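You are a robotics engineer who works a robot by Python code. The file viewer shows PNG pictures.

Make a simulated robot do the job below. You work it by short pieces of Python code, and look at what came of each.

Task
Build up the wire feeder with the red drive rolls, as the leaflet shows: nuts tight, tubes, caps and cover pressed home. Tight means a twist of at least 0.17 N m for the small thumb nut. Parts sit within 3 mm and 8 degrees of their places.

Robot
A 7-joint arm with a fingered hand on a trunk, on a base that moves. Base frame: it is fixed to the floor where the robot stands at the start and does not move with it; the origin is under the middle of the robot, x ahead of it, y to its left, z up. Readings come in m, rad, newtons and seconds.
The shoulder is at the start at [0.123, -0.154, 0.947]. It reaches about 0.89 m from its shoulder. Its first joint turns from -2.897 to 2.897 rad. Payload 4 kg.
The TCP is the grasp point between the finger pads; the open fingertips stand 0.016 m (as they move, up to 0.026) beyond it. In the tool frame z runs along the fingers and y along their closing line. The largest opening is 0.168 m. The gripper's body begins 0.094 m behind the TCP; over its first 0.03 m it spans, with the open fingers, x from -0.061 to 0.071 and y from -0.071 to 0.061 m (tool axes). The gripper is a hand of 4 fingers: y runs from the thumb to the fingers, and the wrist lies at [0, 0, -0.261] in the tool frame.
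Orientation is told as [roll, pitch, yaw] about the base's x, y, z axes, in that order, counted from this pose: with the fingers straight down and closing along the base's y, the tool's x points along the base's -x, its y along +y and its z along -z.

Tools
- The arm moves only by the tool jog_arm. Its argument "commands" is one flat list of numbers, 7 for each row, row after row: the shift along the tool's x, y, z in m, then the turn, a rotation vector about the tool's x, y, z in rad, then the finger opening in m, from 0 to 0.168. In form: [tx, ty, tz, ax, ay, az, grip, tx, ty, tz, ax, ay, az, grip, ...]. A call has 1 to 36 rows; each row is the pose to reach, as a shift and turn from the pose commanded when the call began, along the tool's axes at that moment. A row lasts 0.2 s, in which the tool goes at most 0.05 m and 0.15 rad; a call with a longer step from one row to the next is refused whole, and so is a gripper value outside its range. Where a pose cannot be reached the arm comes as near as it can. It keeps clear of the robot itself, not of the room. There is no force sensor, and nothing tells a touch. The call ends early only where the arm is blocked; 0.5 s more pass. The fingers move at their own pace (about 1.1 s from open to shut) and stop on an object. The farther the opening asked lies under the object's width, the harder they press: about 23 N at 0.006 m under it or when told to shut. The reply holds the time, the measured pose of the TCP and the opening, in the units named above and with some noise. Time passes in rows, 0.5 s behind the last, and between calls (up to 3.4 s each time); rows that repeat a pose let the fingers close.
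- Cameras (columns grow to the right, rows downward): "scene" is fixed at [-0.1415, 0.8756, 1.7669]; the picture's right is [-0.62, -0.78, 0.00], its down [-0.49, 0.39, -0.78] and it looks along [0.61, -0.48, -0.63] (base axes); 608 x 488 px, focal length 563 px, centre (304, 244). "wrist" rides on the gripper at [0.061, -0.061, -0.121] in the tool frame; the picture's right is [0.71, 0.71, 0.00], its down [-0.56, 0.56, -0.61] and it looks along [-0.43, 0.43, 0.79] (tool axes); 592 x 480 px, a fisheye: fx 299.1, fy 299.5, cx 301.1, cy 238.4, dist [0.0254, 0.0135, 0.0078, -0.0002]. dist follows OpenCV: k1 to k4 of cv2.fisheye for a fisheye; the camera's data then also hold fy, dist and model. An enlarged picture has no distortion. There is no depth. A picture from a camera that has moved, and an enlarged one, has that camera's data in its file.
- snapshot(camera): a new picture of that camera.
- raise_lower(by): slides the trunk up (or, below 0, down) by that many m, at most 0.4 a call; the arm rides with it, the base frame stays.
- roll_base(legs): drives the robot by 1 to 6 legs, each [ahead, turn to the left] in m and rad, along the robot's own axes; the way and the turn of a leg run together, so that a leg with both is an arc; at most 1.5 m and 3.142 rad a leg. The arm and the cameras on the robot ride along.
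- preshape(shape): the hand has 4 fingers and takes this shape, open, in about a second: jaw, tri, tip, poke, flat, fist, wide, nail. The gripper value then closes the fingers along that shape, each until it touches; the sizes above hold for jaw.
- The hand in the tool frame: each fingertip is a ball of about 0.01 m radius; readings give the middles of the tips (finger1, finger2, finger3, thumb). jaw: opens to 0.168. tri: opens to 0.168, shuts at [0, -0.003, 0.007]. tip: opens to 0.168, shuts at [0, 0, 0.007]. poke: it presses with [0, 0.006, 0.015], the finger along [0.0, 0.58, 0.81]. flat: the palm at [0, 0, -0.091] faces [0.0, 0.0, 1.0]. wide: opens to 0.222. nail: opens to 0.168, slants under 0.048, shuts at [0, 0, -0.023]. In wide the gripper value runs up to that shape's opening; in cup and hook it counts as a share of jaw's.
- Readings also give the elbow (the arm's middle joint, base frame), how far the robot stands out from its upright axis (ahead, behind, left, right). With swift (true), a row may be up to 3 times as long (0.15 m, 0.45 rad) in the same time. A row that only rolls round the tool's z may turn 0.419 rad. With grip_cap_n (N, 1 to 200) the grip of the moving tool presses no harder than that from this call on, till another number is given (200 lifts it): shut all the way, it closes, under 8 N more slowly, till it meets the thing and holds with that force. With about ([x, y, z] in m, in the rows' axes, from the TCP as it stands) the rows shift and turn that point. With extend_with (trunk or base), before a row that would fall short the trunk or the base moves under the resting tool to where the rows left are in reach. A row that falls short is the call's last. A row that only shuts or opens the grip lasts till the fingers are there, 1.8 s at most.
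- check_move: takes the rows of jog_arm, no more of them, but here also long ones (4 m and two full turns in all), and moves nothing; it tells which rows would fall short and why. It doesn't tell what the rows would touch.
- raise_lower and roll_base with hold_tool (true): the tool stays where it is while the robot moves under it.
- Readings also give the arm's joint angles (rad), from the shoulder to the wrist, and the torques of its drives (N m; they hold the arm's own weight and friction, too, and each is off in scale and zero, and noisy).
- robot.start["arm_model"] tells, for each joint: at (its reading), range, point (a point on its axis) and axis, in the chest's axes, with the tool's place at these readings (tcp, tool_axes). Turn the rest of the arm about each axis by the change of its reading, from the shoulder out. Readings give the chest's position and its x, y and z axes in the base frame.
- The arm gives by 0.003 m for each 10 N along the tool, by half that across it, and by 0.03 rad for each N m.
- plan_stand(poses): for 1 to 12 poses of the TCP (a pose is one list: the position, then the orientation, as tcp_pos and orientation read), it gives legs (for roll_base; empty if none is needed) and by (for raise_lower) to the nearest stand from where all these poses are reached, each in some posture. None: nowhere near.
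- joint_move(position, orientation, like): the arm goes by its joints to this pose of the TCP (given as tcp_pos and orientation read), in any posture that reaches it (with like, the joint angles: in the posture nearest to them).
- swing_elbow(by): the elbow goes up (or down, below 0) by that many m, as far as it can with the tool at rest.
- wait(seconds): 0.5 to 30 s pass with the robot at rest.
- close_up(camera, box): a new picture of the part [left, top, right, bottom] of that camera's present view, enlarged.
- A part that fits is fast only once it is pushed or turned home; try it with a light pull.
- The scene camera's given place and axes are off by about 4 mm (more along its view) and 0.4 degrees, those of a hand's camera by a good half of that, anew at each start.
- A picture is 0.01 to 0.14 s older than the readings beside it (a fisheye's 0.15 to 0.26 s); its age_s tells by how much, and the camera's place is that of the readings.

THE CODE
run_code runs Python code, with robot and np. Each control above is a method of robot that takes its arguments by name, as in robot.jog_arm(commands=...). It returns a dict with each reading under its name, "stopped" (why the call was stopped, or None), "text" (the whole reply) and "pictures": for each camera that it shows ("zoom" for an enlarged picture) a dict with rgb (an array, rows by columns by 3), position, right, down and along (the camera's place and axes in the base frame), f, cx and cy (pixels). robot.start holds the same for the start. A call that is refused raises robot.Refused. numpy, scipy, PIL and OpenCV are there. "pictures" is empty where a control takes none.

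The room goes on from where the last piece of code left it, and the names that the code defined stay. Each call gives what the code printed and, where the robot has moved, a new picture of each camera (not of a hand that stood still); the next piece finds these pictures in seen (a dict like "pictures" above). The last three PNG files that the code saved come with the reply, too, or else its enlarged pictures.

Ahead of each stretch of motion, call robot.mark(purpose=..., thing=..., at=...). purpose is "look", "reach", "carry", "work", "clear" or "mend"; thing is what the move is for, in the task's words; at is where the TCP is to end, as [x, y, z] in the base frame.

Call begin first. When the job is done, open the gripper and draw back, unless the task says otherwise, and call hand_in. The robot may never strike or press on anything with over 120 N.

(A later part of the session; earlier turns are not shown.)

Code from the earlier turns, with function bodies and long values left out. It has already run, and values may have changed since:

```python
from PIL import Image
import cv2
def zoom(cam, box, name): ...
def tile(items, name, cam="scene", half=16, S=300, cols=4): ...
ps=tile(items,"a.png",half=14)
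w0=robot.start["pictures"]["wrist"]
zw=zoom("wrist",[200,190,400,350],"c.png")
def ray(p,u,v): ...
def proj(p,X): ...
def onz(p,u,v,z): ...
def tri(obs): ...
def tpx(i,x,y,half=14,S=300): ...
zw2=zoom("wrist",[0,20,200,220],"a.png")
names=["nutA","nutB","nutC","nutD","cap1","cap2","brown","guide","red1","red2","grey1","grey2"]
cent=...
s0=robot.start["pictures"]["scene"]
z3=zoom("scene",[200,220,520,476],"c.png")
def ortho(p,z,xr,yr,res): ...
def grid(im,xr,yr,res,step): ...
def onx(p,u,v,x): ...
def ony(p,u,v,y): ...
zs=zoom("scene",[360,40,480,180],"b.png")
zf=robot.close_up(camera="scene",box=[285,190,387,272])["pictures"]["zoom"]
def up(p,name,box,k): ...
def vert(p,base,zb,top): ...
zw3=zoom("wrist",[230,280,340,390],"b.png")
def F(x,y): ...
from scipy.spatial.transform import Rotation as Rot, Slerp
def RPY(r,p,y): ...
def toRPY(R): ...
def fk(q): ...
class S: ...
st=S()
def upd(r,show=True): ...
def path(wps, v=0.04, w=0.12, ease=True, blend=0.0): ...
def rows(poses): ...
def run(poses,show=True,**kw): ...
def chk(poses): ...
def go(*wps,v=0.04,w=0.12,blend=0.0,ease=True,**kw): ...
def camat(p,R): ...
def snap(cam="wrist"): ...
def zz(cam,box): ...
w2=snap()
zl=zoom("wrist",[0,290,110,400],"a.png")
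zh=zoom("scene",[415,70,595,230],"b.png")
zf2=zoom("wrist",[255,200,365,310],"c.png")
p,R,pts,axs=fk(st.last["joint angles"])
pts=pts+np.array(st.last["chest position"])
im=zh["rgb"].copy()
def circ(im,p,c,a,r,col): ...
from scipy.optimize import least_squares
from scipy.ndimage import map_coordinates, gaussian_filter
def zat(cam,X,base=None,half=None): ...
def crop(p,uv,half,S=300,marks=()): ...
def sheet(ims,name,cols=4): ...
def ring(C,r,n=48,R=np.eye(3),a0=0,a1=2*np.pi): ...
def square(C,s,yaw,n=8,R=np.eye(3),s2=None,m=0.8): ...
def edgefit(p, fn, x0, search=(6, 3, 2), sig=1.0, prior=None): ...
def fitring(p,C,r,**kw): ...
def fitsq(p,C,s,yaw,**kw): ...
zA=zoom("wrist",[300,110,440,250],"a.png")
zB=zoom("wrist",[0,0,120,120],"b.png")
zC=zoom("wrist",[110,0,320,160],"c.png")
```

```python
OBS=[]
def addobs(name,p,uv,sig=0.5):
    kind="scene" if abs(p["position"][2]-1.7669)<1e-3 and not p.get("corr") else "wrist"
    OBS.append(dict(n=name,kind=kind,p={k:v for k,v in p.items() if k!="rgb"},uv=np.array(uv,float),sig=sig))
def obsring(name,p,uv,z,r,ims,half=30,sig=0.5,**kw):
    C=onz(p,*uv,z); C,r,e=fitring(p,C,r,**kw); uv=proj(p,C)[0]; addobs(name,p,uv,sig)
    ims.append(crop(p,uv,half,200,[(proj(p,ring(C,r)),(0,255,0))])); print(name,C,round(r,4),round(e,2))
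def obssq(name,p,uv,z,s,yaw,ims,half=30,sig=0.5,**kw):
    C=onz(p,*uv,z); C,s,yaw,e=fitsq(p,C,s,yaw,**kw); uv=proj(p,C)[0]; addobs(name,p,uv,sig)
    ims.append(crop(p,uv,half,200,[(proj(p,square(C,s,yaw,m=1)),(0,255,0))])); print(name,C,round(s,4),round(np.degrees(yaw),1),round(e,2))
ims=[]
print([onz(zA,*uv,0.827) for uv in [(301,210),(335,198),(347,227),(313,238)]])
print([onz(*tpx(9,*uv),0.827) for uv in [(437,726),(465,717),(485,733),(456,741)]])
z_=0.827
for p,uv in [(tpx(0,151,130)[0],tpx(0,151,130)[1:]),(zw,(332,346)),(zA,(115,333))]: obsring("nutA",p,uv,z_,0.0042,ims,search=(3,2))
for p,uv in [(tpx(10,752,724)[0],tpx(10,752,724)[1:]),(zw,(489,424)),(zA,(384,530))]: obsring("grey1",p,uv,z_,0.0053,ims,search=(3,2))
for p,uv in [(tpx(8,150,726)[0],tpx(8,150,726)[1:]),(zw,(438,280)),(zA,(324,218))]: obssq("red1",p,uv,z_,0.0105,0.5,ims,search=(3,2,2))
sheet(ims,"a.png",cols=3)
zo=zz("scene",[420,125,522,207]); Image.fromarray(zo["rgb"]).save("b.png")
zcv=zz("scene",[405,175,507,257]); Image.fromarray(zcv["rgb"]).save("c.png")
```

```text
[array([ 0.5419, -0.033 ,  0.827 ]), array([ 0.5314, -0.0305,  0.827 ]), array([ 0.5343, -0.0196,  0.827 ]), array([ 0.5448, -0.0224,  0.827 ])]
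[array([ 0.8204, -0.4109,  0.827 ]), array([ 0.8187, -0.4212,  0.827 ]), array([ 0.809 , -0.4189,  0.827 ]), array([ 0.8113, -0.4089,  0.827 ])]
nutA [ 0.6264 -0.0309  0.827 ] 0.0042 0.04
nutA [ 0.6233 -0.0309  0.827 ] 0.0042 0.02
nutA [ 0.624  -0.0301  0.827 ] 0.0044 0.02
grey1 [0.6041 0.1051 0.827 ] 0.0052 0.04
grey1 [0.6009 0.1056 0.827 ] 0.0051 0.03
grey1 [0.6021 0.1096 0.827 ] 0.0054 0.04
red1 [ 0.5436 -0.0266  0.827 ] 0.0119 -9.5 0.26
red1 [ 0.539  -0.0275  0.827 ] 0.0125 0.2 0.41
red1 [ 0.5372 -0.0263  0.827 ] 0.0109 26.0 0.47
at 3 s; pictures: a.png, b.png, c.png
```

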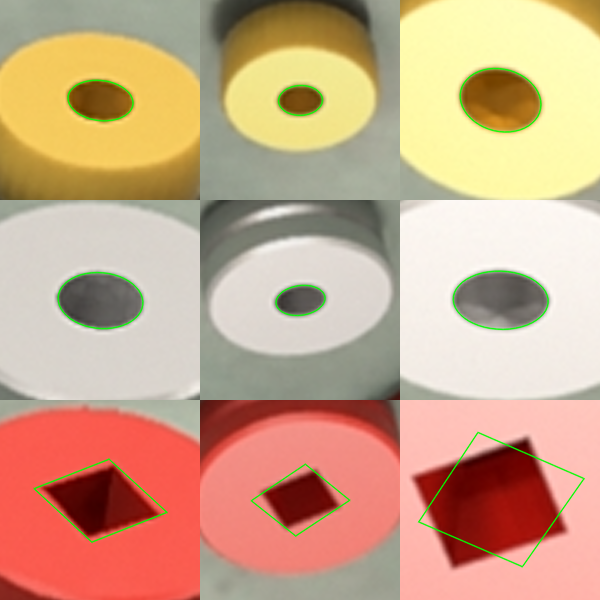

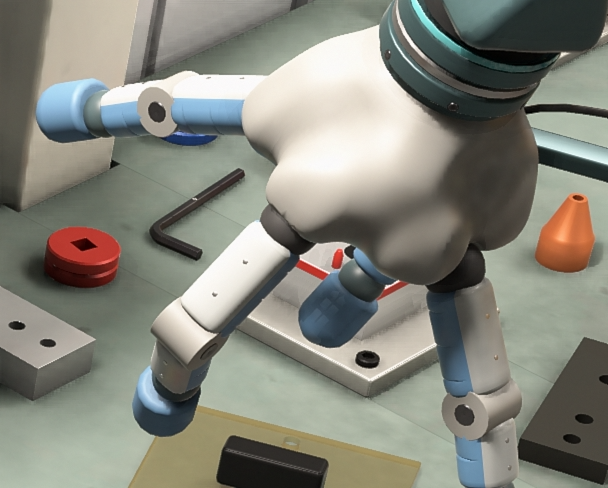

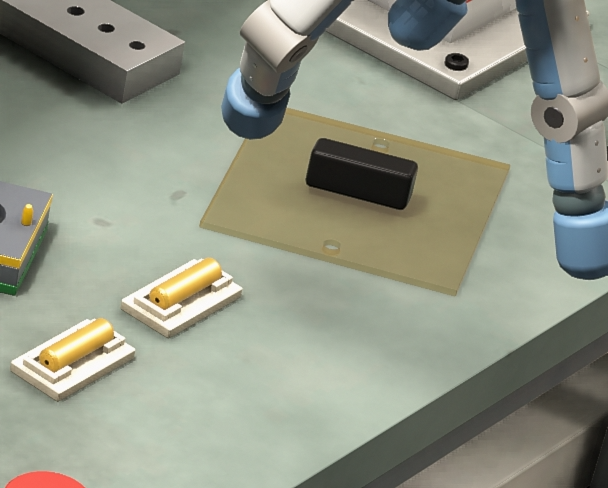

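```python
OBS[:]=[o for o in OBS if o["n"]!="red1"]
ims=[]
for p,uv in [(tpx(8,150,726)[0],tpx(8,150,726)[1:]),(zw,(438,280)),(zA,(324,218))]: obssq("red1",p,uv,z_,0.0108,-0.25,ims,search=(3,2,2))
for p,uv in [(tpx(9,460,729)[0],tpx(9,460,729)[1:]),(zB,(391,521))]: obssq("red2",p,uv,z_,0.0108,-0.2,ims,search=(2,2,2))
obsring("hole1",zcv,(331,244),0.813,0.004,ims,search=(2,2),sig=1)
obsring("hole1",zC,(286,192),0.813,0.004,ims,search=(2,2),sig=1)
obsring("hole2",zcv,(380,143),0.813,0.004,ims,search=(2,2),sig=1)
obsring("hole2",zC,(70,85),0.813,0.004,ims,search=(2,2),sig=1)
sheet(ims,"a.png",cols=5)
for n,a,b in [("D2",(944,335),(252,269)),("D1",(538,542),(435,410)),("P2",(760,202),(158,314)),("P1",(355,400),(339,445)),("PF",(880,384),(399,396)),("PB",(444,83),(176,465))]:
    addobs(n,zf,F(*a),0.8); addobs(n,zf2,b,1.5)
addobs("D2",zw3,(355,325),1.5); addobs("P2",zw3,(282,370),1.5)
addobs("leaf",zs,(324,157),1.5); addobs("leaf",zl,(122,386),1)
addobs("shelfT",zs,(350,168),2); addobs("shelfT",zl,(22,306),2)
addobs("shelfB",zs,(349,181),2); addobs("shelfB",zl,(70,262),2)
addobs("blue2",zs,(413,360),1); addobs("blue2",zB,(181,419),1); addobs("blue2",zw2,(197,552),1)
addobs("opt",zs,(514,444),1); addobs("opt",zB,(213,286),1); addobs("opt",zw2,(295,510),1)
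addobs("cap2",ps[5],tpx(5,465,434)[1:],2); addobs("cap2",zw2,(157,308),2)
# fingertip balls in the scene picture, known places
Rl=RPY(*st.last["orientation"]); tipsW=np.array(st.last["fingertips"])@Rl.T+np.array(st.last["tcp_pos"])
print(tipsW, proj(zo,tipsW), proj(zcv,tipsW))
CAL=dict(scene=np.zeros(6),wrist=np.zeros(6))
def corr(p,c=None):
    if p.get("corr"): return p
    kind="scene" if abs(p["position"][2]-1.7669)<1e-3 else "wrist"
    c=CAL[kind] if c is None else c
    Rc=np.stack([p["right"],p["down"],p["along"]],1); U,_,Vt=np.linalg.svd(Rc); Rc=U@Vt
    R2=Rc@Rot.from_rotvec(c[3:]).as_matrix(); d=dict(p)
    d.update(position=np.array(p["position"])+Rc@c[:3],right=R2[:,0],down=R2[:,1],along=R2[:,2],corr=True); return d
PTS={}
def BA(verbose=True):
    names=sorted({o["n"] for o in OBS}); names=[n for n in names if sum(o["n"]==n for o in OBS)>1]
    obs=[o for o in OBS if o["n"] in names]
    X0=[tri([(corr(o["p"]),*o["uv"]) for o in obs if o["n"]==n])[0] for n in names]
    key=lambda o:tuple(np.round(o["p"]["position"],4))
    views=sorted({key(o) for o in obs if o["kind"]=="wrist"})
    nv=len(views)
    x0=np.r_[CAL["scene"],CAL["wrist"],np.zeros(6*nv),np.ravel(X0)]
    ps_=np.r_[0.004,0.004,0.008,[0.006]*3,0.0025,0.0025,0.0025,[0.004]*3,np.tile([0.0003]*3+[0.001]*3,nv)]
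    ii=[names.index(o["n"]) for o in obs]; vi=[views.index(key(o)) if o["kind"]=="wrist" else -1 for o in obs]
    def res(x):
        X=x[12+6*nv:].reshape(-1,3); r=[]
        for o,i,v in zip(obs,ii,vi):
            c=x[:6] if v<0 else x[6:12]+x[12+6*v:18+6*v]
            r.append((proj(corr(o["p"],c),X[i])[0]-o["uv"])/o["sig"])
        return np.r_[np.ravel(r),x[:12+6*nv]/ps_]
    so=least_squares(res,x0,loss="soft_l1",f_scale=2,x_scale=0.001); x=so.x
    CAL["scene"]=x[:6];CAL["wrist"]=x[6:12]
    cov=np.linalg.inv(so.jac.T@so.jac); sd=np.sqrt(np.diag(cov))
    for i,n in enumerate(names): PTS[n]=x[12+6*nv+3*i:15+6*nv+3*i]
    if verbose:
        print("scene",CAL["scene"],sd[:6]);print("wrist",CAL["wrist"],sd[6:12])
        for i,n in enumerate(names): print(n,PTS[n],"sd",np.round(sd[12+6*nv+3*i:15+6*nv+3*i]*1e3,1),"res",[round(float(np.linalg.norm(so.fun[2*j:2*j+2])*o["sig"]),1) for j,o in enumerate(obs) if o["n"]==n])
BA()
print(proj(corr(zo),tipsW), proj(corr(zcv),tipsW))
```

```text
red1 [ 0.5434 -0.0265  0.827 ] 0.0105 -14.8 0.05
red1 [ 0.5388 -0.0277  0.827 ] 0.0106 -14.5 0.07
red1 [ 0.5382 -0.0266  0.827 ] 0.0109 -14.9 0.03
red2 [ 0.8151 -0.4152  0.827 ] 0.0103 -12.6 0.04
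red2 [ 0.8169 -0.4328  0.827 ] 0.0107 -10.2 0.12
hole1 [ 0.5981 -0.2854  0.813 ] 0.0041 0.1
hole1 [ 0.5911 -0.2932  0.813 ] 0.0032 0.29
hole2 [ 0.6382 -0.3722  0.813 ] 0.004 0.1
hole2 [ 0.6319 -0.3835  0.813 ] 0.0029 0.39
[[ 0.3799 -0.129   1.0102]
 [ 0.5029 -0.082   1.0339]
 [ 0.6125 -0.1303  1.0958]
 [ 0.5028 -0.1761  1.0346]] [[519.9087 540.2911]
 [197.0758 390.68  ]
 [ 89.3686 105.4611]
 [349.1521 308.8316]] [[ 609.2087  242.6911]
 [ 286.3758   93.08  ]
 [ 178.6686 -192.1389]
 [ 438.4521   11.2316]]
scene [ 0.0019  0.0012 -0.0065  0.002   0.0064  0.0005] [0.0036 0.0034 0.0063 0.0028 0.0027 0.0036]
wrist [ 0.001  -0.001  -0.0002 -0.0022  0.0089 -0.0022] [0.0022 0.0022 0.0019 0.0032 0.0034 0.0029]
D1 [0.7043 0.0966 0.883 ] sd [2.8 3.  2.6] res [0.1, 0.3]
D2 [0.7045 0.0165 0.883 ] sd [2.7 2.9 2.6] res [0.6, 1.0, 0.4]
P1 [0.7451 0.0969 0.8851] sd [2.9 3.  2.7] res [0.4, 0.9]
P2 [0.7455 0.0166 0.8847] sd [2.9 2.9 2.7] res [0.2, 1.4, 1.1]
PB [0.7729 0.0568 0.9089] sd [2.9 3.  2.6] res [0.1, 0.3]
PF [0.677  0.0568 0.909 ] sd [2.7 2.9 2.5] res [0.2, 0.4]
blue2 [ 0.8671 -0.5857  0.8327] sd [3.9 4.4 4.6] res [0.6, 0.5, 0.2]
cap2 [ 0.5898 -0.6283  0.8339] sd [3.4 5.5 6. ] res [0.1, 0.1]
grey1 [0.5912 0.102  0.8359] sd [2.6 3.  2.6] res [0.1, 0.3, 0.1]
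hole1 [ 0.583  -0.2873  0.8234] sd [2.6 2.9 3.4] res [0.5, 0.4]
hole2 [ 0.6219 -0.373   0.8245] sd [2.8 3.2 3.8] res [0.3, 0.3]
leaf [ 0.7275 -0.2266  1.181 ] sd [3.1 2.8 2.3] res [2.0, 0.2]
nutA [ 0.6126 -0.0335  0.8367] sd [2.6 2.8 2.7] res [0.3, 0.1, 0.2]
opt [ 0.6823 -0.4939  0.8591] sd [2.8 3.6 3.9] res [0.4, 0.4, 0.5]
red1 [ 0.5308 -0.0299  0.8354] sd [2.5 2.8 2.6] res [0.2, 0.3, 0.2]
red2 [ 0.7997 -0.419   0.837 ] sd [3.3 3.5 3.6] res [0.1, 0.1]
shelfB [ 0.7219 -0.254   1.1583] sd [3.3 2.9 2.4] res [0.3, 0.1]
shelfT [ 0.7224 -0.2542  1.169 ] sd [3.4 2.9 2.4] res [1.5, 0.3]
[[484.3875 544.557 ]
 [164.6106 396.0787]
 [ 57.8438 112.8188]
 [315.5938 314.8834]] [[ 573.6875  246.957 ]
 [ 253.9106   98.4787]
 [ 147.1438 -184.7812]
 [ 404.8938   17.2834]]
at 3 s; pictures: a.png
```

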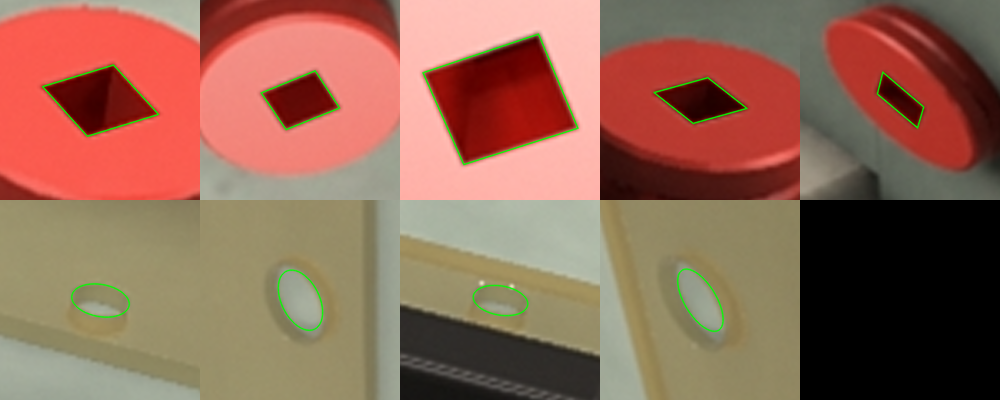

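```python
zt1=zz("scene",[455,160,557,242])
ims=[]
for p,X in [(zt1,tipsW[0]),(zo,tipsW[1]),(zo,tipsW[2]),(zo,tipsW[3])]:
    c=corr(p); uv=proj(c,X)[0]; dep=(X-c["position"])@c["along"]
    rr=0.0115*p["f"]/dep; t=np.linspace(0,2*np.pi,50)
    ims.append(crop(p,uv,60,360,[(uv,(255,0,0)),(uv+rr*np.stack([np.cos(t),np.sin(t)],1),(255,0,0))])); print(uv,rr)
sheet(ims,"a.png")
def toolray(p,u,v,tcp,R):
    o,d=ray(corr(p),u,v); return R.T@(o-tcp),R.T@d
def onplane(o,d,k,val): return o+d*(val-o[k])/d[k]
tcp=np.array(st.last["tcp_pos"])
for xx in (0.011,0.013):
    print("thumb knee w.0736",onplane(*toolray(w2,137,147,tcp,Rl),0,xx))
    print("thumb knee w.168",onplane(*toolray(w0,129,140,np.array(robot.start["tcp_pos"]),RPY(*robot.start["orientation"])),0,xx))
    print("idle knee",onplane(*toolray(w2,521,135,tcp,Rl),1,-xx))
print("scene idle knee3",onplane(*toolray(zo,156,111,tcp,Rl),1,0.012),"base",onplane(*toolray(zo,458,266,tcp,Rl),1,0),onplane(*toolray(zo,287,229,tcp,Rl),0,0))
print("scene idle knee1",onplane(*toolray(zo,464,414,tcp,Rl),1,0.012))
zth=zoom("wrist",[70,80,290,300],"b.png")
```

```text
[276.1875 336.257 ] 29.915212445317685
[164.6106 396.0787] 29.09257317104787
[ 57.8438 112.8188] 28.015057032671624
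[315.5938 314.8834] 28.12594419560334
thumb knee w.0736 [ 0.011  -0.0752 -0.045 ]
thumb knee w.168 [ 0.011  -0.0781 -0.0455]
idle knee [ 0.09   -0.011  -0.0593]
thumb knee w.0736 [ 0.013  -0.0746 -0.048 ]
thumb knee w.168 [ 0.013  -0.0774 -0.0485]
idle knee [ 0.0889 -0.013  -0.0618]
scene idle knee3 [-0.0816  0.012  -0.0602] base [ 0.0499  0.     -0.0978] [ 0.      0.0373 -0.0857]
scene idle knee1 [ 0.0893  0.012  -0.0608]
b.png (592, 592, 3) {'position': array([ 0.4012, -0.1906,  1.1336]), 'right': array([-0.6634,  0.7082, -0.2417]), 'down': array([0.314 , 0.5566, 0.7691]), 'along': array([ 0.6792,  0.4343, -0.5916]), 'f': 584.0, 'cx': 613.7, 'cy': 431.4, 'age_s': 0.202}
at 3 s; pictures: a.png, b.png
```

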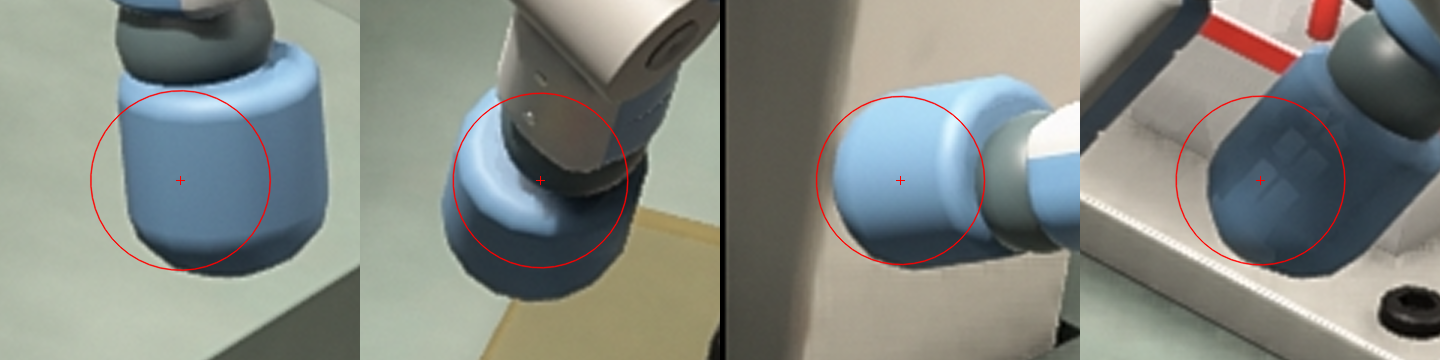

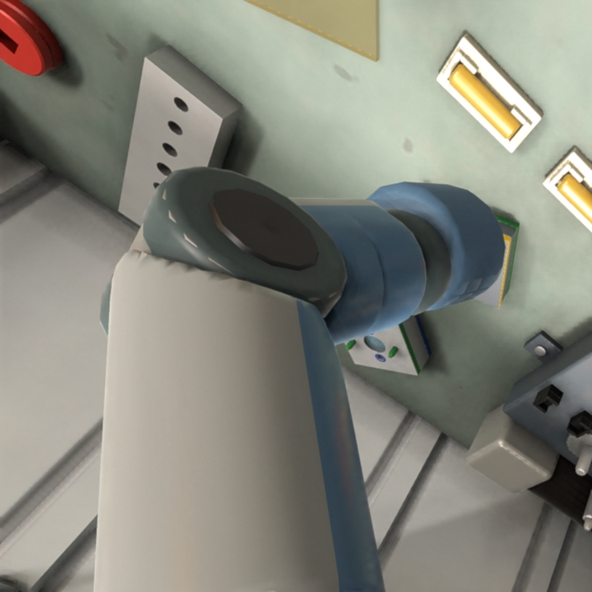

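```python
KNOWN=[]
for (p,X),d in zip([(zt1,tipsW[0]),(zo,tipsW[1]),(zo,tipsW[2]),(zo,tipsW[3])],[(15,3),(-4,9),(7,0),(14,1)]):
    KNOWN.append(({k:v for k,v in p.items() if k!="rgb"},X.copy(),proj(corr(p),X)[0]+np.array(d),7.0))
def BA(verbose=True,only=None):
    names=sorted({o["n"] for o in OBS}); names=[n for n in names if sum(o["n"]==n for o in OBS)>1]
    obs=[o for o in OBS if o["n"] in names]
    X0=[tri([(corr(o["p"]),*o["uv"]) for o in obs if o["n"]==n])[0] for n in names]
    key=lambda o:tuple(np.round(o["p"]["position"],4))
    views=sorted({key(o) for o in obs if o["kind"]=="wrist"})
    nv=len(views)
    x0=np.r_[CAL["scene"],CAL["wrist"],np.zeros(6*nv),np.ravel(X0)]
    ps_=np.r_[0.004,0.004,0.008,[0.006]*3,0.0025,0.0025,0.0025,[0.004]*3,np.tile([0.0003]*3+[0.001]*3,nv)]
    ii=np.array([names.index(o["n"]) for o in obs]); vi=np.array([views.index(key(o)) if o["kind"]=="wrist" else nv for o in obs])
    RC=np.array([np.stack([o["p"]["right"],o["p"]["down"],o["p"]["along"]],1) for o in obs]); U,_,Vt=np.linalg.svd(RC); RC=U@Vt
    PC=np.array([o["p"]["position"] for o in obs]); ff=np.array([o["p"]["f"] for o in obs]); sg=np.array([o["sig"] for o in obs])
    nn=np.array([ray(dict(o["p"],right=[1,0,0],down=[0,1,0],along=[0,0,1]),*o["uv"])[1] for o in obs]); nn=nn[:,:2]/nn[:,2:]
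    def res(x):
        X=x[12+6*nv:].reshape(-1,3)[ii]
        c=np.vstack([x[6:12]+x[12:12+6*nv].reshape(-1,6),x[:6]])[vi]
        Y=np.einsum("nji,nj->ni",RC,X-PC)-c[:,:3]; Y=Rot.from_rotvec(-c[:,3:]).apply(Y)
        r=(Y[:,:2]/Y[:,2:]-nn)*(ff/sg)[:,None]
        k=[(proj(corr(p,x[:6] if abs(p["position"][2]-1.7669)<1e-3 else x[6:12]),X)[0]-uv)/s for p,X,uv,s in KNOWN]
        return np.r_[np.ravel(r),np.ravel(k),x[:12+6*nv]/ps_]
    so=least_squares(res,x0,loss="soft_l1",f_scale=2,x_scale=0.001); x=so.x
    CAL["scene"]=x[:6];CAL["wrist"]=x[6:12]
    cov=np.linalg.inv(so.jac.T@so.jac); sd=np.sqrt(np.diag(cov))
    for i,n in enumerate(names): PTS[n]=x[12+6*nv+3*i:15+6*nv+3*i]
    if verbose:
        print("scene",CAL["scene"],sd[:6]);print("wrist",CAL["wrist"],sd[6:12])
        for i,n in enumerate(names):
            if only is None or n in only: print(n,PTS[n],"sd",np.round(sd[12+6*nv+3*i:15+6*nv+3*i]*1e3,1),"res",[round(float(np.linalg.norm(so.fun[2*j:2*j+2])*o["sig"]),1) for j,o in enumerate(obs) if o["n"]==n])
BA()
zb_=PTS["red1"][2]-0.016
print("edge",[onz(corr(z3),*uv,zb_) for uv in [(0,368),(200,243),(400,118),(580,5)]])
for i,n in enumerate(names): print(n,onz(corr(tpx(i,*cent[i])[0]),*tpx(i,*cent[i])[1:],zb_+0.016))
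xr=(0.45,0.98);yr=(-0.72,0.15)
Image.fromarray(grid(ortho(corr(s0),zb_,xr,yr,0.0007),xr,yr,0.0007,0.05)).save("a.png")
yr=(0.05,0.92)
Image.fromarray(grid(ortho(corr(s0),zb_,xr,yr,0.0007),xr,yr,0.0007,0.05)).save("b.png")
```

```text
scene [ 0.0014  0.0007 -0.0056  0.0025  0.0054  0.001 ] [0.0034 0.0033 0.006  0.0027 0.0025 0.0034]
wrist [ 0.0006  0.0004  0.0013 -0.0041  0.0088 -0.0029] [0.0019 0.0019 0.0014 0.003  0.0033 0.0026]
D1 [0.706  0.098  0.8841] sd [2.4 2.3 2.1] res [0.1, 0.2]
D2 [0.7063 0.0179 0.8841] sd [2.3 2.2 2. ] res [0.5, 1.0, 0.4]
P1 [0.7468 0.0983 0.8863] sd [2.5 2.3 2.1] res [0.4, 1.0]
P2 [0.7472 0.0181 0.8858] sd [2.4 2.3 2.1] res [0.2, 1.4, 1.0]
PB [0.7745 0.0582 0.9101] sd [2.5 2.3 2.1] res [0.1, 0.2]
PF [0.6787 0.0581 0.9101] sd [2.2 2.2 2. ] res [0.2, 0.4]
blue2 [ 0.8688 -0.5832  0.834 ] sd [3.6 4.  3.5] res [0.5, 0.5, 0.3]
cap2 [ 0.5915 -0.6252  0.8353] sd [3.1 4.9 4.6] res [0.1, 0.2]
grey1 [0.5931 0.1033 0.8369] sd [2.2 2.2 2.1] res [0.1, 0.3, 0.1]
hole1 [ 0.5851 -0.2856  0.8243] sd [2.1 2.5 2.5] res [0.4, 0.4]
hole2 [ 0.624  -0.3712  0.8254] sd [2.3 2.9 2.8] res [0.3, 0.2]
leaf [ 0.7292 -0.2252  1.1817] sd [2.6 2.4 1.7] res [1.9, 0.2]
nutA [ 0.6146 -0.0321  0.8377] sd [2.1 2.1 2.1] res [0.3, 0.0, 0.2]
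opt [ 0.6842 -0.4917  0.8601] sd [2.4 3.2 2.9] res [0.4, 0.3, 0.3]
red1 [ 0.5328 -0.0286  0.8362] sd [1.9 2.1 2. ] res [0.2, 0.3, 0.3]
red2 [ 0.8016 -0.417   0.8381] sd [2.8 3.1 2.7] res [0.1, 0.1]
shelfB [ 0.7236 -0.2526  1.159 ] sd [2.9 2.5 1.7] res [0.4, 0.1]
shelfT [ 0.7241 -0.2528  1.1697] sd [2.9 2.5 1.7] res [1.5, 0.3]
edge [array([0.4852, 0.6278, 0.8202]), array([0.4865, 0.3626, 0.8202]), array([0.4881, 0.026 , 0.8202]), array([ 0.4908, -0.3658,  0.8202])]
nutA [ 0.6156 -0.0335  0.8362]
nutB [ 0.8781 -0.2459  0.8362]
nutC [ 0.8071 -0.2482  0.8362]
nutD [0.672  0.7538 0.8362]
cap1 [0.6033 0.504  0.8362]
cap2 [ 0.5898 -0.6223  0.8362]
brown [0.8671 0.2679 0.8362]
guide [0.649  0.2858 0.8362]
red1 [ 0.5328 -0.0283  0.8362]
red2 [ 0.8034 -0.4192  0.8362]
grey1 [0.5937 0.1026 0.8362]
grey2 [0.594  0.8108 0.8362]
at 3 s; pictures: a.png, b.png
```

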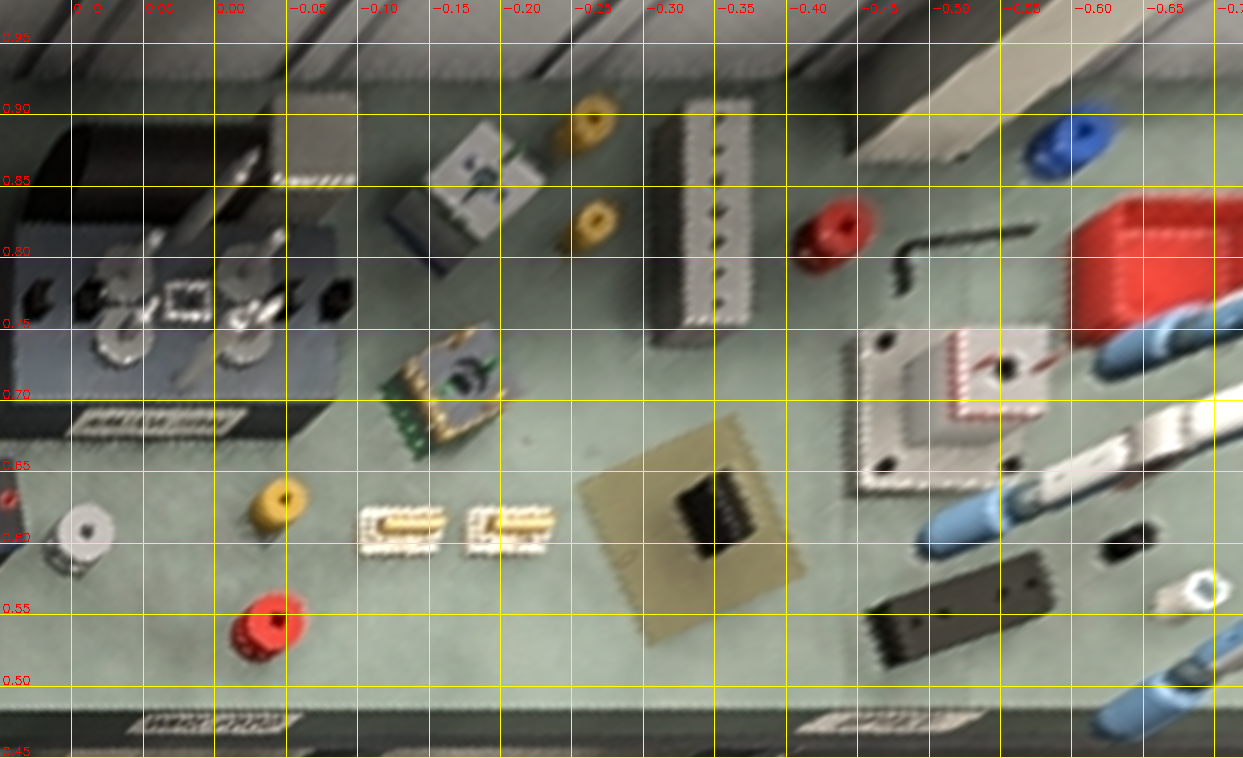

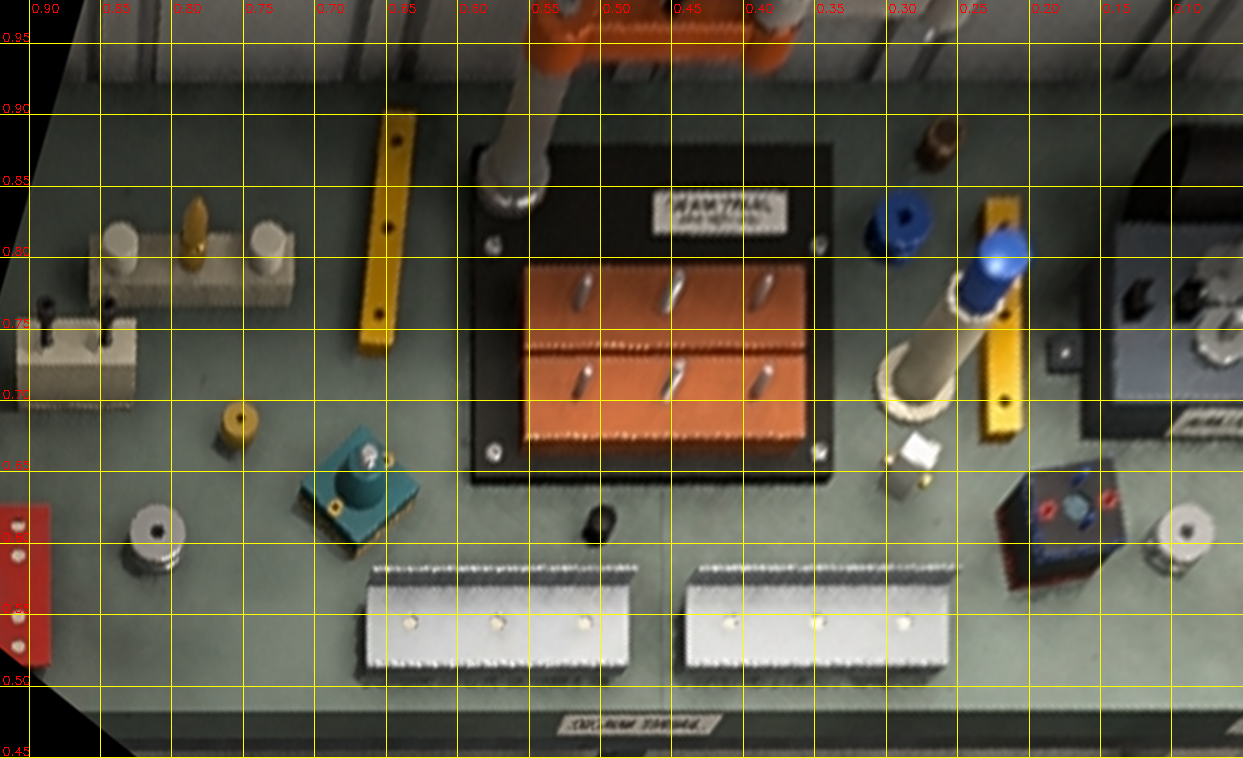

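```python
ZB=0.8205
ENV={}
def box(n,x,y,z,yaw=0): ENV[n]=("box",np.array([np.mean(x),np.mean(y),np.mean(z)]),np.abs([x[1]-x[0],y[1]-y[0],z[1]-z[0]])/2,yaw)
def boxc(n,c,s,z,yaw=0): box(n,(c[0]-s[0]/2,c[0]+s[0]/2),(c[1]-s[1]/2,c[1]+s[1]/2),z,np.radians(yaw))
def cyl(n,c,r,z): ENV[n]=("cyl",np.array([c[0],c[1],np.mean(z)]),np.array([r,abs(z[1]-z[0])/2]),0)
H=lambda h:(ZB,ZB+h)
box("bench",(0.487,0.93),(-1.5,1.5),(ZB-0.035,ZB)); box("wall",(0.915,1.0),(-1.5,1.5),(0,2)); box("pillar",(0.868,0.93),(-0.525,-0.443),(0,2))
box("shelf",(0.723,0.93),(-0.254,1.3),(1.157,1.171))
for i in range(8): box("leaf%d"%i,(0.727+0.017*i,0.93),(-0.24,1.3),(1.171+0.04*i,1.211+0.04*i))
boxc("cube",(0.599,0.187),(0.053,0.053),H(0.027),13); cyl("cubepins",(0.599,0.187),0.018,H(0.038))
cyl("torchfoot",(0.712,0.278),0.027,H(0.005)); cyl("torch",(0.712,0.278),0.016,H(0.105))
box("ybar",(0.672,0.835),(0.212,0.235),H(0.008))
box("ang1",(0.515,0.573),(0.258,0.441),H(0.003)); box("ang1f",(0.570,0.574),(0.258,0.441),H(0.015))
box("ang2",(0.515,0.573),(0.481,0.665),H(0.003)); box("ang2f",(0.570,0.574),(0.481,0.665),H(0.015))
box("seam",(0.641,0.875),(0.34,0.592),H(0.008)); box("copper",(0.66,0.78),(0.365,0.565),H(0.02)); box("studs",(0.68,0.76),(0.395,0.53),H(0.042))
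box("swing",(0.81,0.88),(0.31,0.585),H(0.19))
boxc("teal",(0.632,0.671),(0.06,0.06),H(0.008),42); cyl("tealc",(0.63,0.671),0.018,H(0.04))
box("beige",(0.695,0.735),(0.828,0.91),H(0.05)); box("beige2",(0.765,0.80),(0.718,0.86),H(0.05)); box("redplate",(0.51,0.625),(0.885,0.93),H(0.006))
boxc("yg",(0.692,-0.148),(0.052,0.052),H(0.034),28); boxc("gb",(0.826,-0.16),(0.056,0.056),H(0.038),42)
box("gbar",(0.737,0.893),(-0.352,-0.305),H(0.022))
box("optbase",(0.632,0.742),(-0.555,-0.44),H(0.012)); boxc("opt",(0.684,-0.492),(0.06,0.06),H(0.05))
box("allen1",(0.772,0.807),(-0.483,-0.476),H(0.005)); box("allen2",(0.803,0.819),(-0.572,-0.478),H(0.005))
box("rtray",(0.735,0.825),(-0.72,-0.592),H(0.025)); boxc("bplate",(0.55,-0.515),(0.045,0.125),H(0.012),18)
cyl("lens",(0.553,-0.677),0.015,H(0.016)); cyl("nozzle",(0.652,-0.635),0.015,H(0.04))
cyl("nutA",(0.615,-0.032),0.015,H(0.017)); cyl("nutB",(0.877,-0.245),0.015,H(0.017)); cyl("nutC",(0.806,-0.247),0.0125,H(0.016)); cyl("nutD",(0.672,0.754),0.0125,H(0.016))
cyl("red1",(0.533,-0.029),0.02,H(0.016)); cyl("red2",(0.802,-0.417),0.02,H(0.016)); cyl("grey1",(0.593,0.103),0.02,H(0.016)); cyl("grey2",(0.594,0.811),0.02,H(0.016))
cyl("cap1",(0.603,0.504),0.0105,H(0.016)); cyl("cap2",(0.591,-0.624),0.0105,H(0.016)); cyl("blue2",(0.868,-0.584),0.02,H(0.016)); cyl("blue1",(0.815,0.298),0.02,H(0.016))
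boxc("guide",(0.642,0.291),(0.017,0.034),H(0.028),-40)
boxc("cover",(0.604,-0.328),(0.126,0.12),H(0.003),25); boxc("coverh",(0.604,-0.328),(0.046,0.014),H(0.022),25)
boxc("tray1",(0.604,-0.125),(0.029,0.052),H(0.007)); boxc("tray2",(0.604,-0.201),(0.029,0.052),H(0.007))
def feeder(C,zs):
    global FC,ZS
    FC=np.array(C);ZS=zs; x,y=C; z0=zs-0.029
    box("block",(x-0.06,x+0.06),(y-0.111,y+0.111),(ZB,z0))
    box("motor",(x+0.06,x+0.115),(y-0.045,y+0.095),(ZB,z0+0.02)); box("gearbox",(x+0.06,x+0.12),(y-0.105,y-0.045),(ZB,z0+0.024))
    for n,s in (("1",1),("2",-1)):
        cyl("gD"+n,(x-0.0205,y+s*0.04),0.02,(z0,z0+0.0045)); cyl("gP"+n,(x+0.0205,y+s*0.04),0.02,(z0,z0+0.0045))
        cyl("D"+n,(x-0.0205,y+s*0.04),0.005,(z0,zs)); cyl("P"+n,(x+0.0205,y+s*0.04),0.005,(z0,zs+0.0018))
        for k,dy in (("i",0.066),("o",0.100)): boxc("clip"+k+n,(x,y+s*dy),(0.018,0.012),(z0,z0+0.013))
    for n,s in (("F",-1),("B",1)):
        cyl("post"+n,(x+s*0.048,y),0.0065,(z0,z0+0.044)); cyl("pin"+n,(x+s*0.048,y),0.0036,(z0,z0+0.055))
    boxc("socket",(x,y),(0.023,0.029),(z0,z0+0.007))
feeder((0.7266,0.0581),0.8841)
def sdf(e,P):
    t,c,h,yaw=e; q=P-c
    if t=="box":
        if yaw: q=q@Rot.from_rotvec([0,0,yaw]).as_matrix()
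        d=np.abs(q)-h
    else: d=np.stack([np.hypot(q[:,0],q[:,1])-h[0],np.abs(q[:,2])-h[1]],1)
    return np.linalg.norm(np.maximum(d,0),axis=1)+np.minimum(d.max(1),0)
def wire(p,names=None,k=1.0,col=(255,255,0)):
    p=corr(p); im=cv2.resize(p["rgb"],None,fx=k,fy=k,interpolation=cv2.INTER_CUBIC)
    def L(P):
        P=np.array(P); P=np.vstack([np.linspace(a,b,6) for a,b in zip(P[:-1],P[1:])])
        if ((P-p["position"])@p["along"]).min()<0.02: return
        uv=(proj(p,P)+0.5)*k-0.5
        if np.abs(uv).max()<1e4: cv2.polylines(im,[np.round(uv*16).astype(np.int32)],False,col,1,cv2.LINE_AA,4)
    for n,(t,c,h,yaw) in ENV.items():
        if n.startswith("leaf") or n in("wall","bench") or (names and n not in names): continue
        if t=="box":
            Rz=Rot.from_rotvec([0,0,yaw]).as_matrix(); sq=np.array([[1,1],[1,-1],[-1,-1],[-1,1],[1,1]])
            L(c+(np.c_[sq,np.ones(5)]*h)@Rz.T)
            for s in sq[:4]: L(c+(np.array([[*s,1],[*s,-1]])*h)@Rz.T)
        else: L(ring(c+[0,0,h[1]],h[0],20))
    return im
za_=zz("scene",[270,130,570,290]); Image.fromarray(wire(za_,k=2)).save("a.png")
zb2=zz("scene",[0,200,360,488]); Image.fromarray(wire(zb2,k=2)).save("b.png")
Image.fromarray(wire(w2,k=2)).save("c.png")
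```

```text
at 3 s; pictures: a.png, b.png, c.png
```

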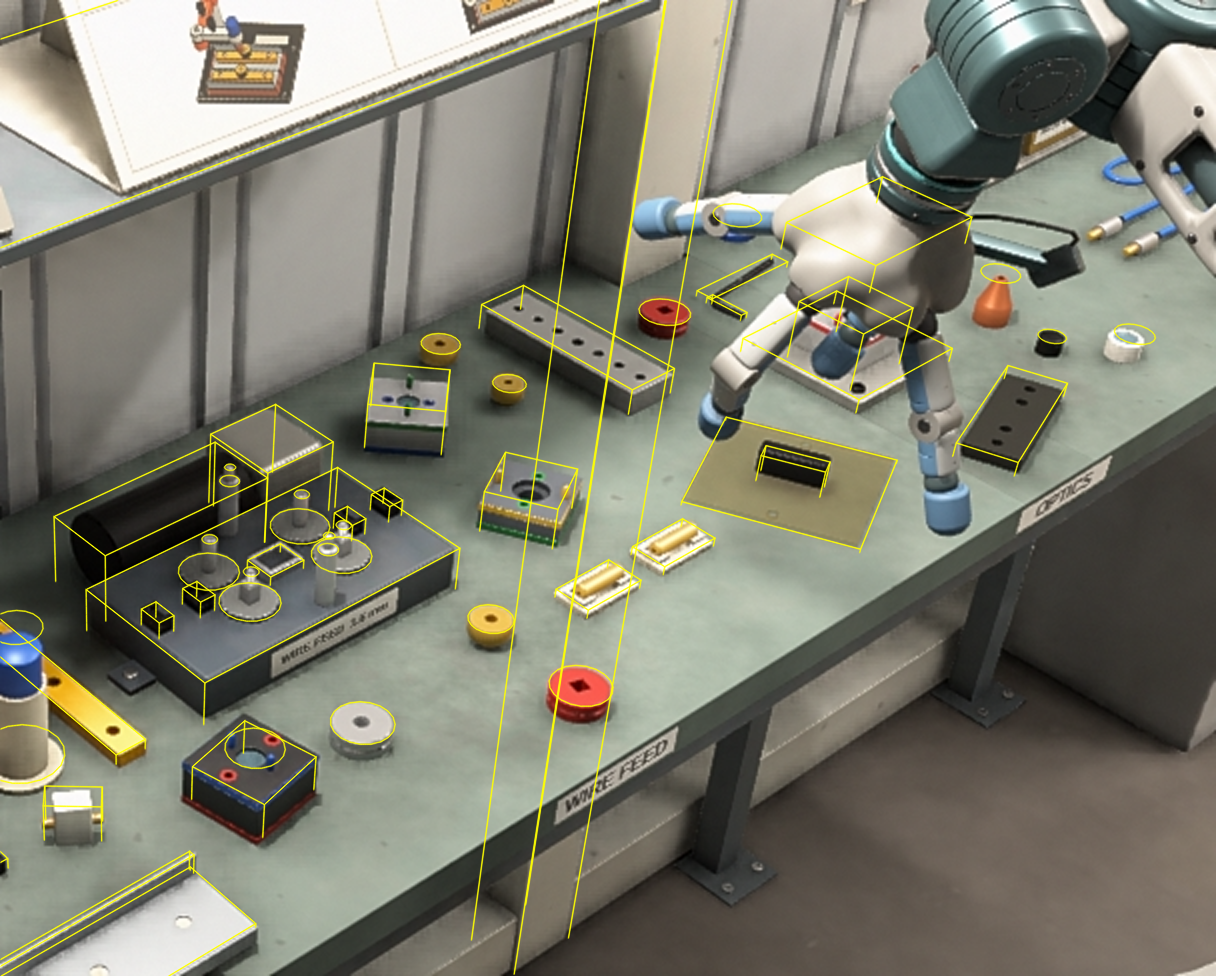

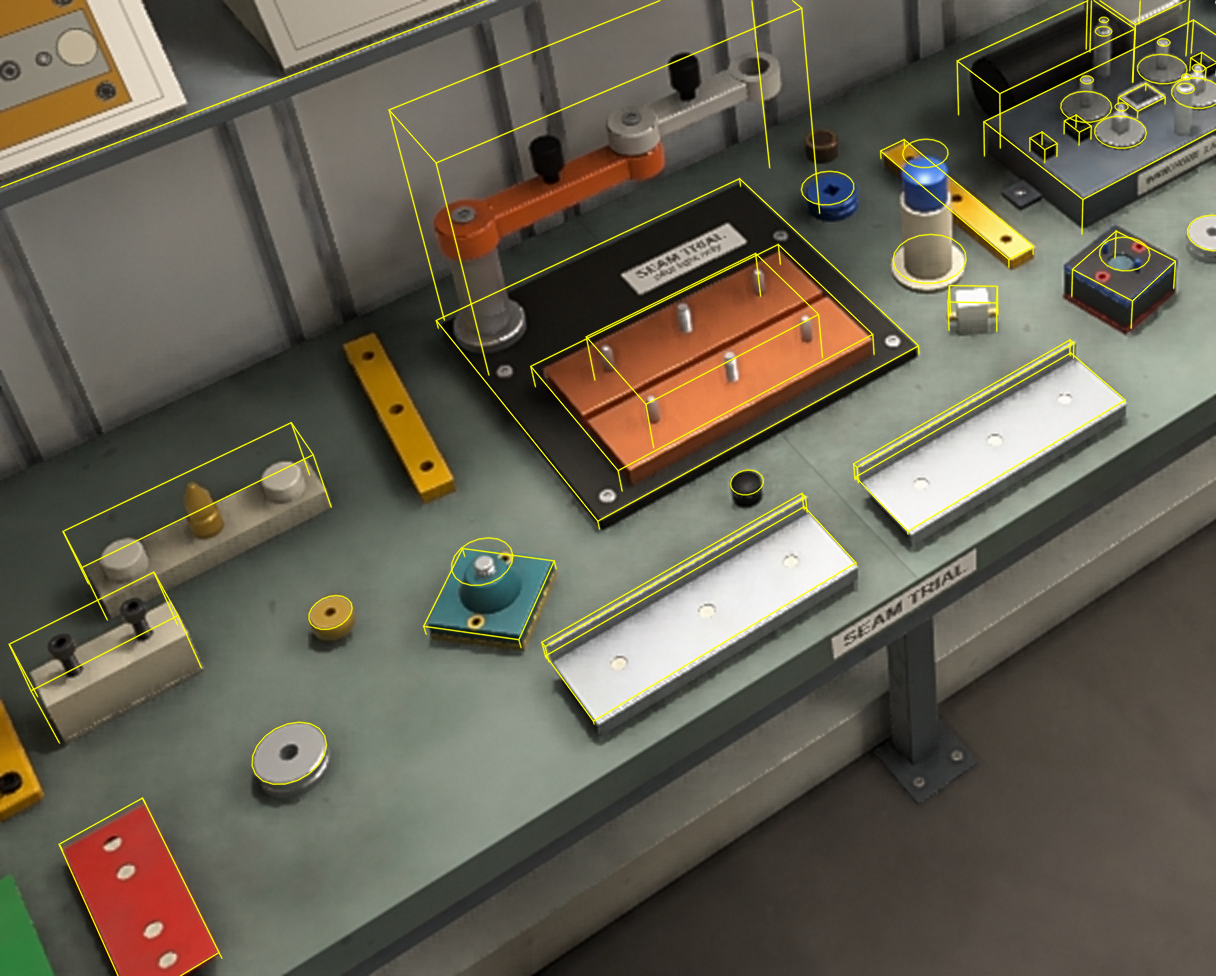

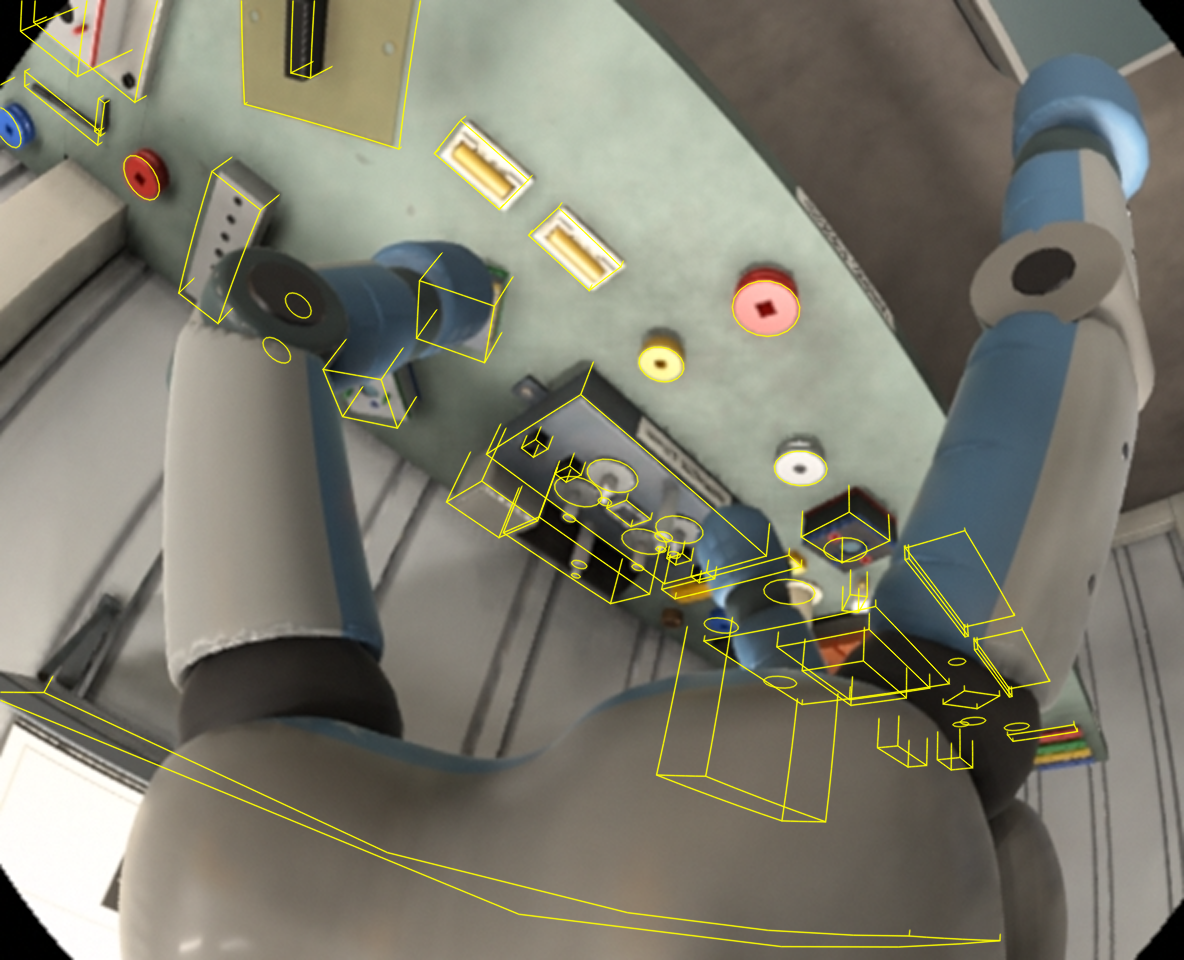

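```python
def finger(t,zt=0.007):
    b=np.array([0.045,-0.093]);e=np.array([t,zt]);d=np.linalg.norm(e-b);L1,L2=0.055,0.059
    a=np.arccos(np.clip((L1*L1+d*d-L2*L2)/(2*L1*d),-1,1)); g=np.arctan2(e[0]-b[0],e[1]-b[1])
    k=b+L1*np.array([np.sin(g+a),np.cos(g+a)])
    pts=[e+(k-e)*s for s in np.linspace(0,1,8)]+[k+(b-k)*s for s in (0.33,0.66,1)]
    return np.array(pts),np.array([0.0105,0.012,0.0125,0.0115,0.0105,0.0105,0.012,0.014,0.012,0.012,0.012])
def handsph(w):
    P=[];Rr=[];N=[]
    f,r=finger(w/2+0.0102)
    for s,n in ((1,"f2"),(-1,"thumb")): P.append(np.c_[0*r,s*f[:,0],f[:,1]]);Rr.append(r);N+=[n]*len(r)
    f,r=finger(0.124,-0.013)
    for s,n in ((1,"idle1"),(-1,"idle3")): P.append(np.c_[s*f[:,0],0*r,f[:,1]]);Rr.append(r);N+=[n]*len(r)
    P.append(np.array([[0,0,-0.125],[0.07,-0.07,-0.132],[0,0,-0.18],[0,0,-0.22],[0,0,-0.261]]));Rr.append(np.array([0.057,0.024,0.036,0.042,0.047]));N+=["palm","cam","j7","j7","wrist"]
    return np.vstack(P),np.concatenate(Rr),N
def clear(p,R,w,skip=(),n=4,arm=None):
    P,r,N=handsph(w); P=P@R.T+p
    if arm is not None:
        a=arm
        E=np.array([a[4]]+[a[3]+(a[4]-a[3])*s for s in (0,0.25,0.5,0.75)]+[a[2]+(a[3]-a[2])*s for s in (0,0.5)]+[a[1]])
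        P=np.vstack([P,E]);r=np.r_[r,0.052,0.07,0.05,0.05,0.05,0.07,0.055,0.06];N=N+["j5","elbow","fore","fore","fore","sh","upper","j2"]
    out=[]
    for k,e in ENV.items():
        if k in skip: continue
        d=sdf(e,P)-r; i=np.argmin(d); out.append((round(d[i]*1e3,1),k,N[i]))
    return sorted(out)[:n]
def clearpath(poses,skip=(),n=4):
    best={}
    prev=(st.p,st.R,st.g)
    for i,q in enumerate(poses):
        for s in (0.33,0.66,1):
            p=prev[0]+(q[0]-prev[0])*s; R=prev[1]@Rot.from_rotvec(Rot.from_matrix(prev[1].T@q[1]).as_rotvec()*s).as_matrix()
            for d,k,nm in clear(p,R,max(q[2],st.held),skip,6):
                if k not in best or d<best[k][0]: best[k]=(float(d),k,nm,i)
        prev=q
    return sorted(best.values())[:n]
st.held=0
def HR(yaw,tilt,side=0):
    # hand yaw, lean about the closing line (wrist toward the tool's +x), side lean; degrees
    return RPY(np.radians(side),-np.radians(tilt),np.radians(yaw))
def tcp_for(ball,R): return np.array(ball,float)-R[:,2]*0.007
def show(c): return " ".join("%s/%s %.1f"%(x[1],x[2],x[0]) for x in c)
for n in ("D1","D2"):
    for yaw in (-20,0,20):
        for tilt in (8,10,12):
            R=HR(yaw,tilt); b=np.r_[PTS[n][:2],ZS-0.029+0.0045+0.0115]
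            print(n,yaw,tilt,show(clear(tcp_for(b,R),R,0.048,skip=["gD1","gD2"])),"| up:",show(clear(tcp_for(b+[0,0,0.03],R),R,0.04,n=1)))
for yaw in (-35,-12.5,10,57,77.5,97,-102.5):
    for tilt in (8,10):
        R=HR(yaw,tilt); b=np.r_[PTS["red2"][:2],ZB+0.0115]
        print("red2",yaw,tilt,show(clear(tcp_for(b,R),R,0.05,skip=["red2"],n=5)))
```

```text
D1 -20 8 postF/thumb -8.7 clipi1/f2 -7.5 pinF/thumb -5.8 block/f2 5.5 | up: pinF/thumb -2.5
D1 -20 10 postF/thumb -9.4 clipi1/f2 -7.5 pinF/thumb -6.5 block/f2 5.5 | up: pinF/thumb -2.9
D1 -20 12 postF/thumb -10.2 clipi1/f2 -7.5 pinF/thumb -7.3 block/f2 5.5 | up: pinF/thumb -3.3
D1 0 8 clipi1/f2 1.6 socket/thumb 2.3 block/f2 5.5 postF/thumb 6.7 | up: shelf/wrist 7.3
D1 0 10 clipi1/f2 1.6 socket/thumb 2.3 block/f2 5.5 postF/thumb 6.2 | up: pinF/thumb 9.4
D1 0 12 clipi1/f2 1.6 socket/thumb 2.3 block/f2 5.5 postF/thumb 5.8 | up: pinF/thumb 8.9
D1 20 8 socket/thumb -1.5 block/f2 5.5 shelf/wrist 8.9 clipi1/f2 12.9 | up: shelf/wrist 5.0
D1 20 10 socket/thumb -1.5 block/f2 5.5 clipi1/f2 12.9 gP1/thumb 15.8 | up: shelf/wrist 13.7
D1 20 12 socket/thumb -1.5 block/f2 5.5 clipi1/f2 12.9 gP1/thumb 15.8 | up: D1/f2 19.8
D2 -20 8 socket/f2 -1.5 block/f2 5.5 shelf/wrist 8.7 clipi2/thumb 12.7 | up: shelf/wrist 4.7
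D2 -20 10 socket/f2 -1.5 block/f2 5.5 clipi2/thumb 12.7 gP2/f2 15.4 | up: shelf/wrist 13.4
D2 -20 12 socket/f2 -1.5 block/f2 5.5 clipi2/thumb 12.7 gP2/f2 15.4 | up: D2/f2 19.8
D2 0 8 clipi2/thumb 1.4 socket/f2 2.1 block/f2 5.5 postF/f2 6.9 | up: shelf/wrist 7.0
D2 0 10 clipi2/thumb 1.4 socket/f2 2.1 block/f2 5.5 postF/f2 6.5 | up: pinF/f2 9.7
D2 0 12 clipi2/thumb 1.4 socket/f2 2.1 block/f2 5.5 postF/f2 6.0 | up: pinF/f2 9.2
D2 20 8 postF/f2 -8.6 clipi2/thumb -7.5 pinF/f2 -5.7 block/f2 5.5 | up: pinF/f2 -2.2
D2 20 10 postF/f2 -9.3 clipi2/thumb -7.5 pinF/f2 -6.4 block/f2 5.5 | up: pinF/f2 -2.6
D2 20 12 postF/f2 -10.1 clipi2/thumb -7.5 pinF/f2 -7.2 block/f2 5.5 | up: pinF/f2 -3.0
red2 -35 8 pillar/idle3 -40.6 bench/f2 1.0 wall/idle3 4.6 cover/idle1 8.7 gbar/f2 14.1
red2 -35 10 pillar/idle3 -41.3 bench/idle1 -0.8 wall/idle3 5.7 cover/idle1 6.5 gbar/f2 13.7
red2 -12.5 8 wall/idle3 -14.3 pillar/idle3 -10.8 bench/f2 1.0 gbar/f2 8.2 allen1/thumb 12.4
red2 -12.5 10 wall/idle3 -12.9 pillar/idle3 -10.4 bench/idle1 -0.8 gbar/f2 8.0 allen1/thumb 12.5
red2 10 8 wall/idle3 -15.3 optbase/idle1 -8.1 bench/f2 1.0 gbar/f2 8.9 opt/idle1 11.8
red2 10 10 wall/idle3 -14.0 optbase/idle1 -9.3 bench/idle1 -0.8 gbar/f2 8.9 allen1/thumb 11.8
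red2 57 8 optbase/idle1 -8.5 pillar/thumb -0.1 bench/f2 1.0 opt/idle1 8.7 gbar/idle3 16.1
red2 57 10 optbase/idle1 -12.8 bench/idle1 -0.8 pillar/thumb 0.8 opt/idle1 8.7 gbar/idle3 20.2
red2 77.5 8 pillar/thumb -8.7 bench/f2 1.0 gbar/idle3 16.6 allen2/idle1 19.5 optbase/idle1 22.0
red2 77.5 10 pillar/thumb -9.9 bench/idle1 -0.8 allen2/idle1 18.4 gbar/idle3 20.5 optbase/idle1 21.6
red2 97 8 pillar/cam -37.9 allen2/idle1 -1.5 bench/f2 1.0 wall/cam 9.1 optbase/f2 13.6
red2 97 10 pillar/cam -38.4 allen2/idle1 -5.8 bench/idle1 -0.8 wall/cam 8.6 optbase/f2 13.3
red2 -102.5 8 gbar/idle1 -5.2 bench/f2 1.0 pillar/f2 4.2 optbase/thumb 27.3 nutC/idle1 29.6
red2 -102.5 10 gbar/idle1 -8.0 bench/idle1 -0.8 pillar/f2 5.9 optbase/thumb 27.5 nutC/idle1 29.6
at 3 s; pictures: none, as the robot has not moved
```

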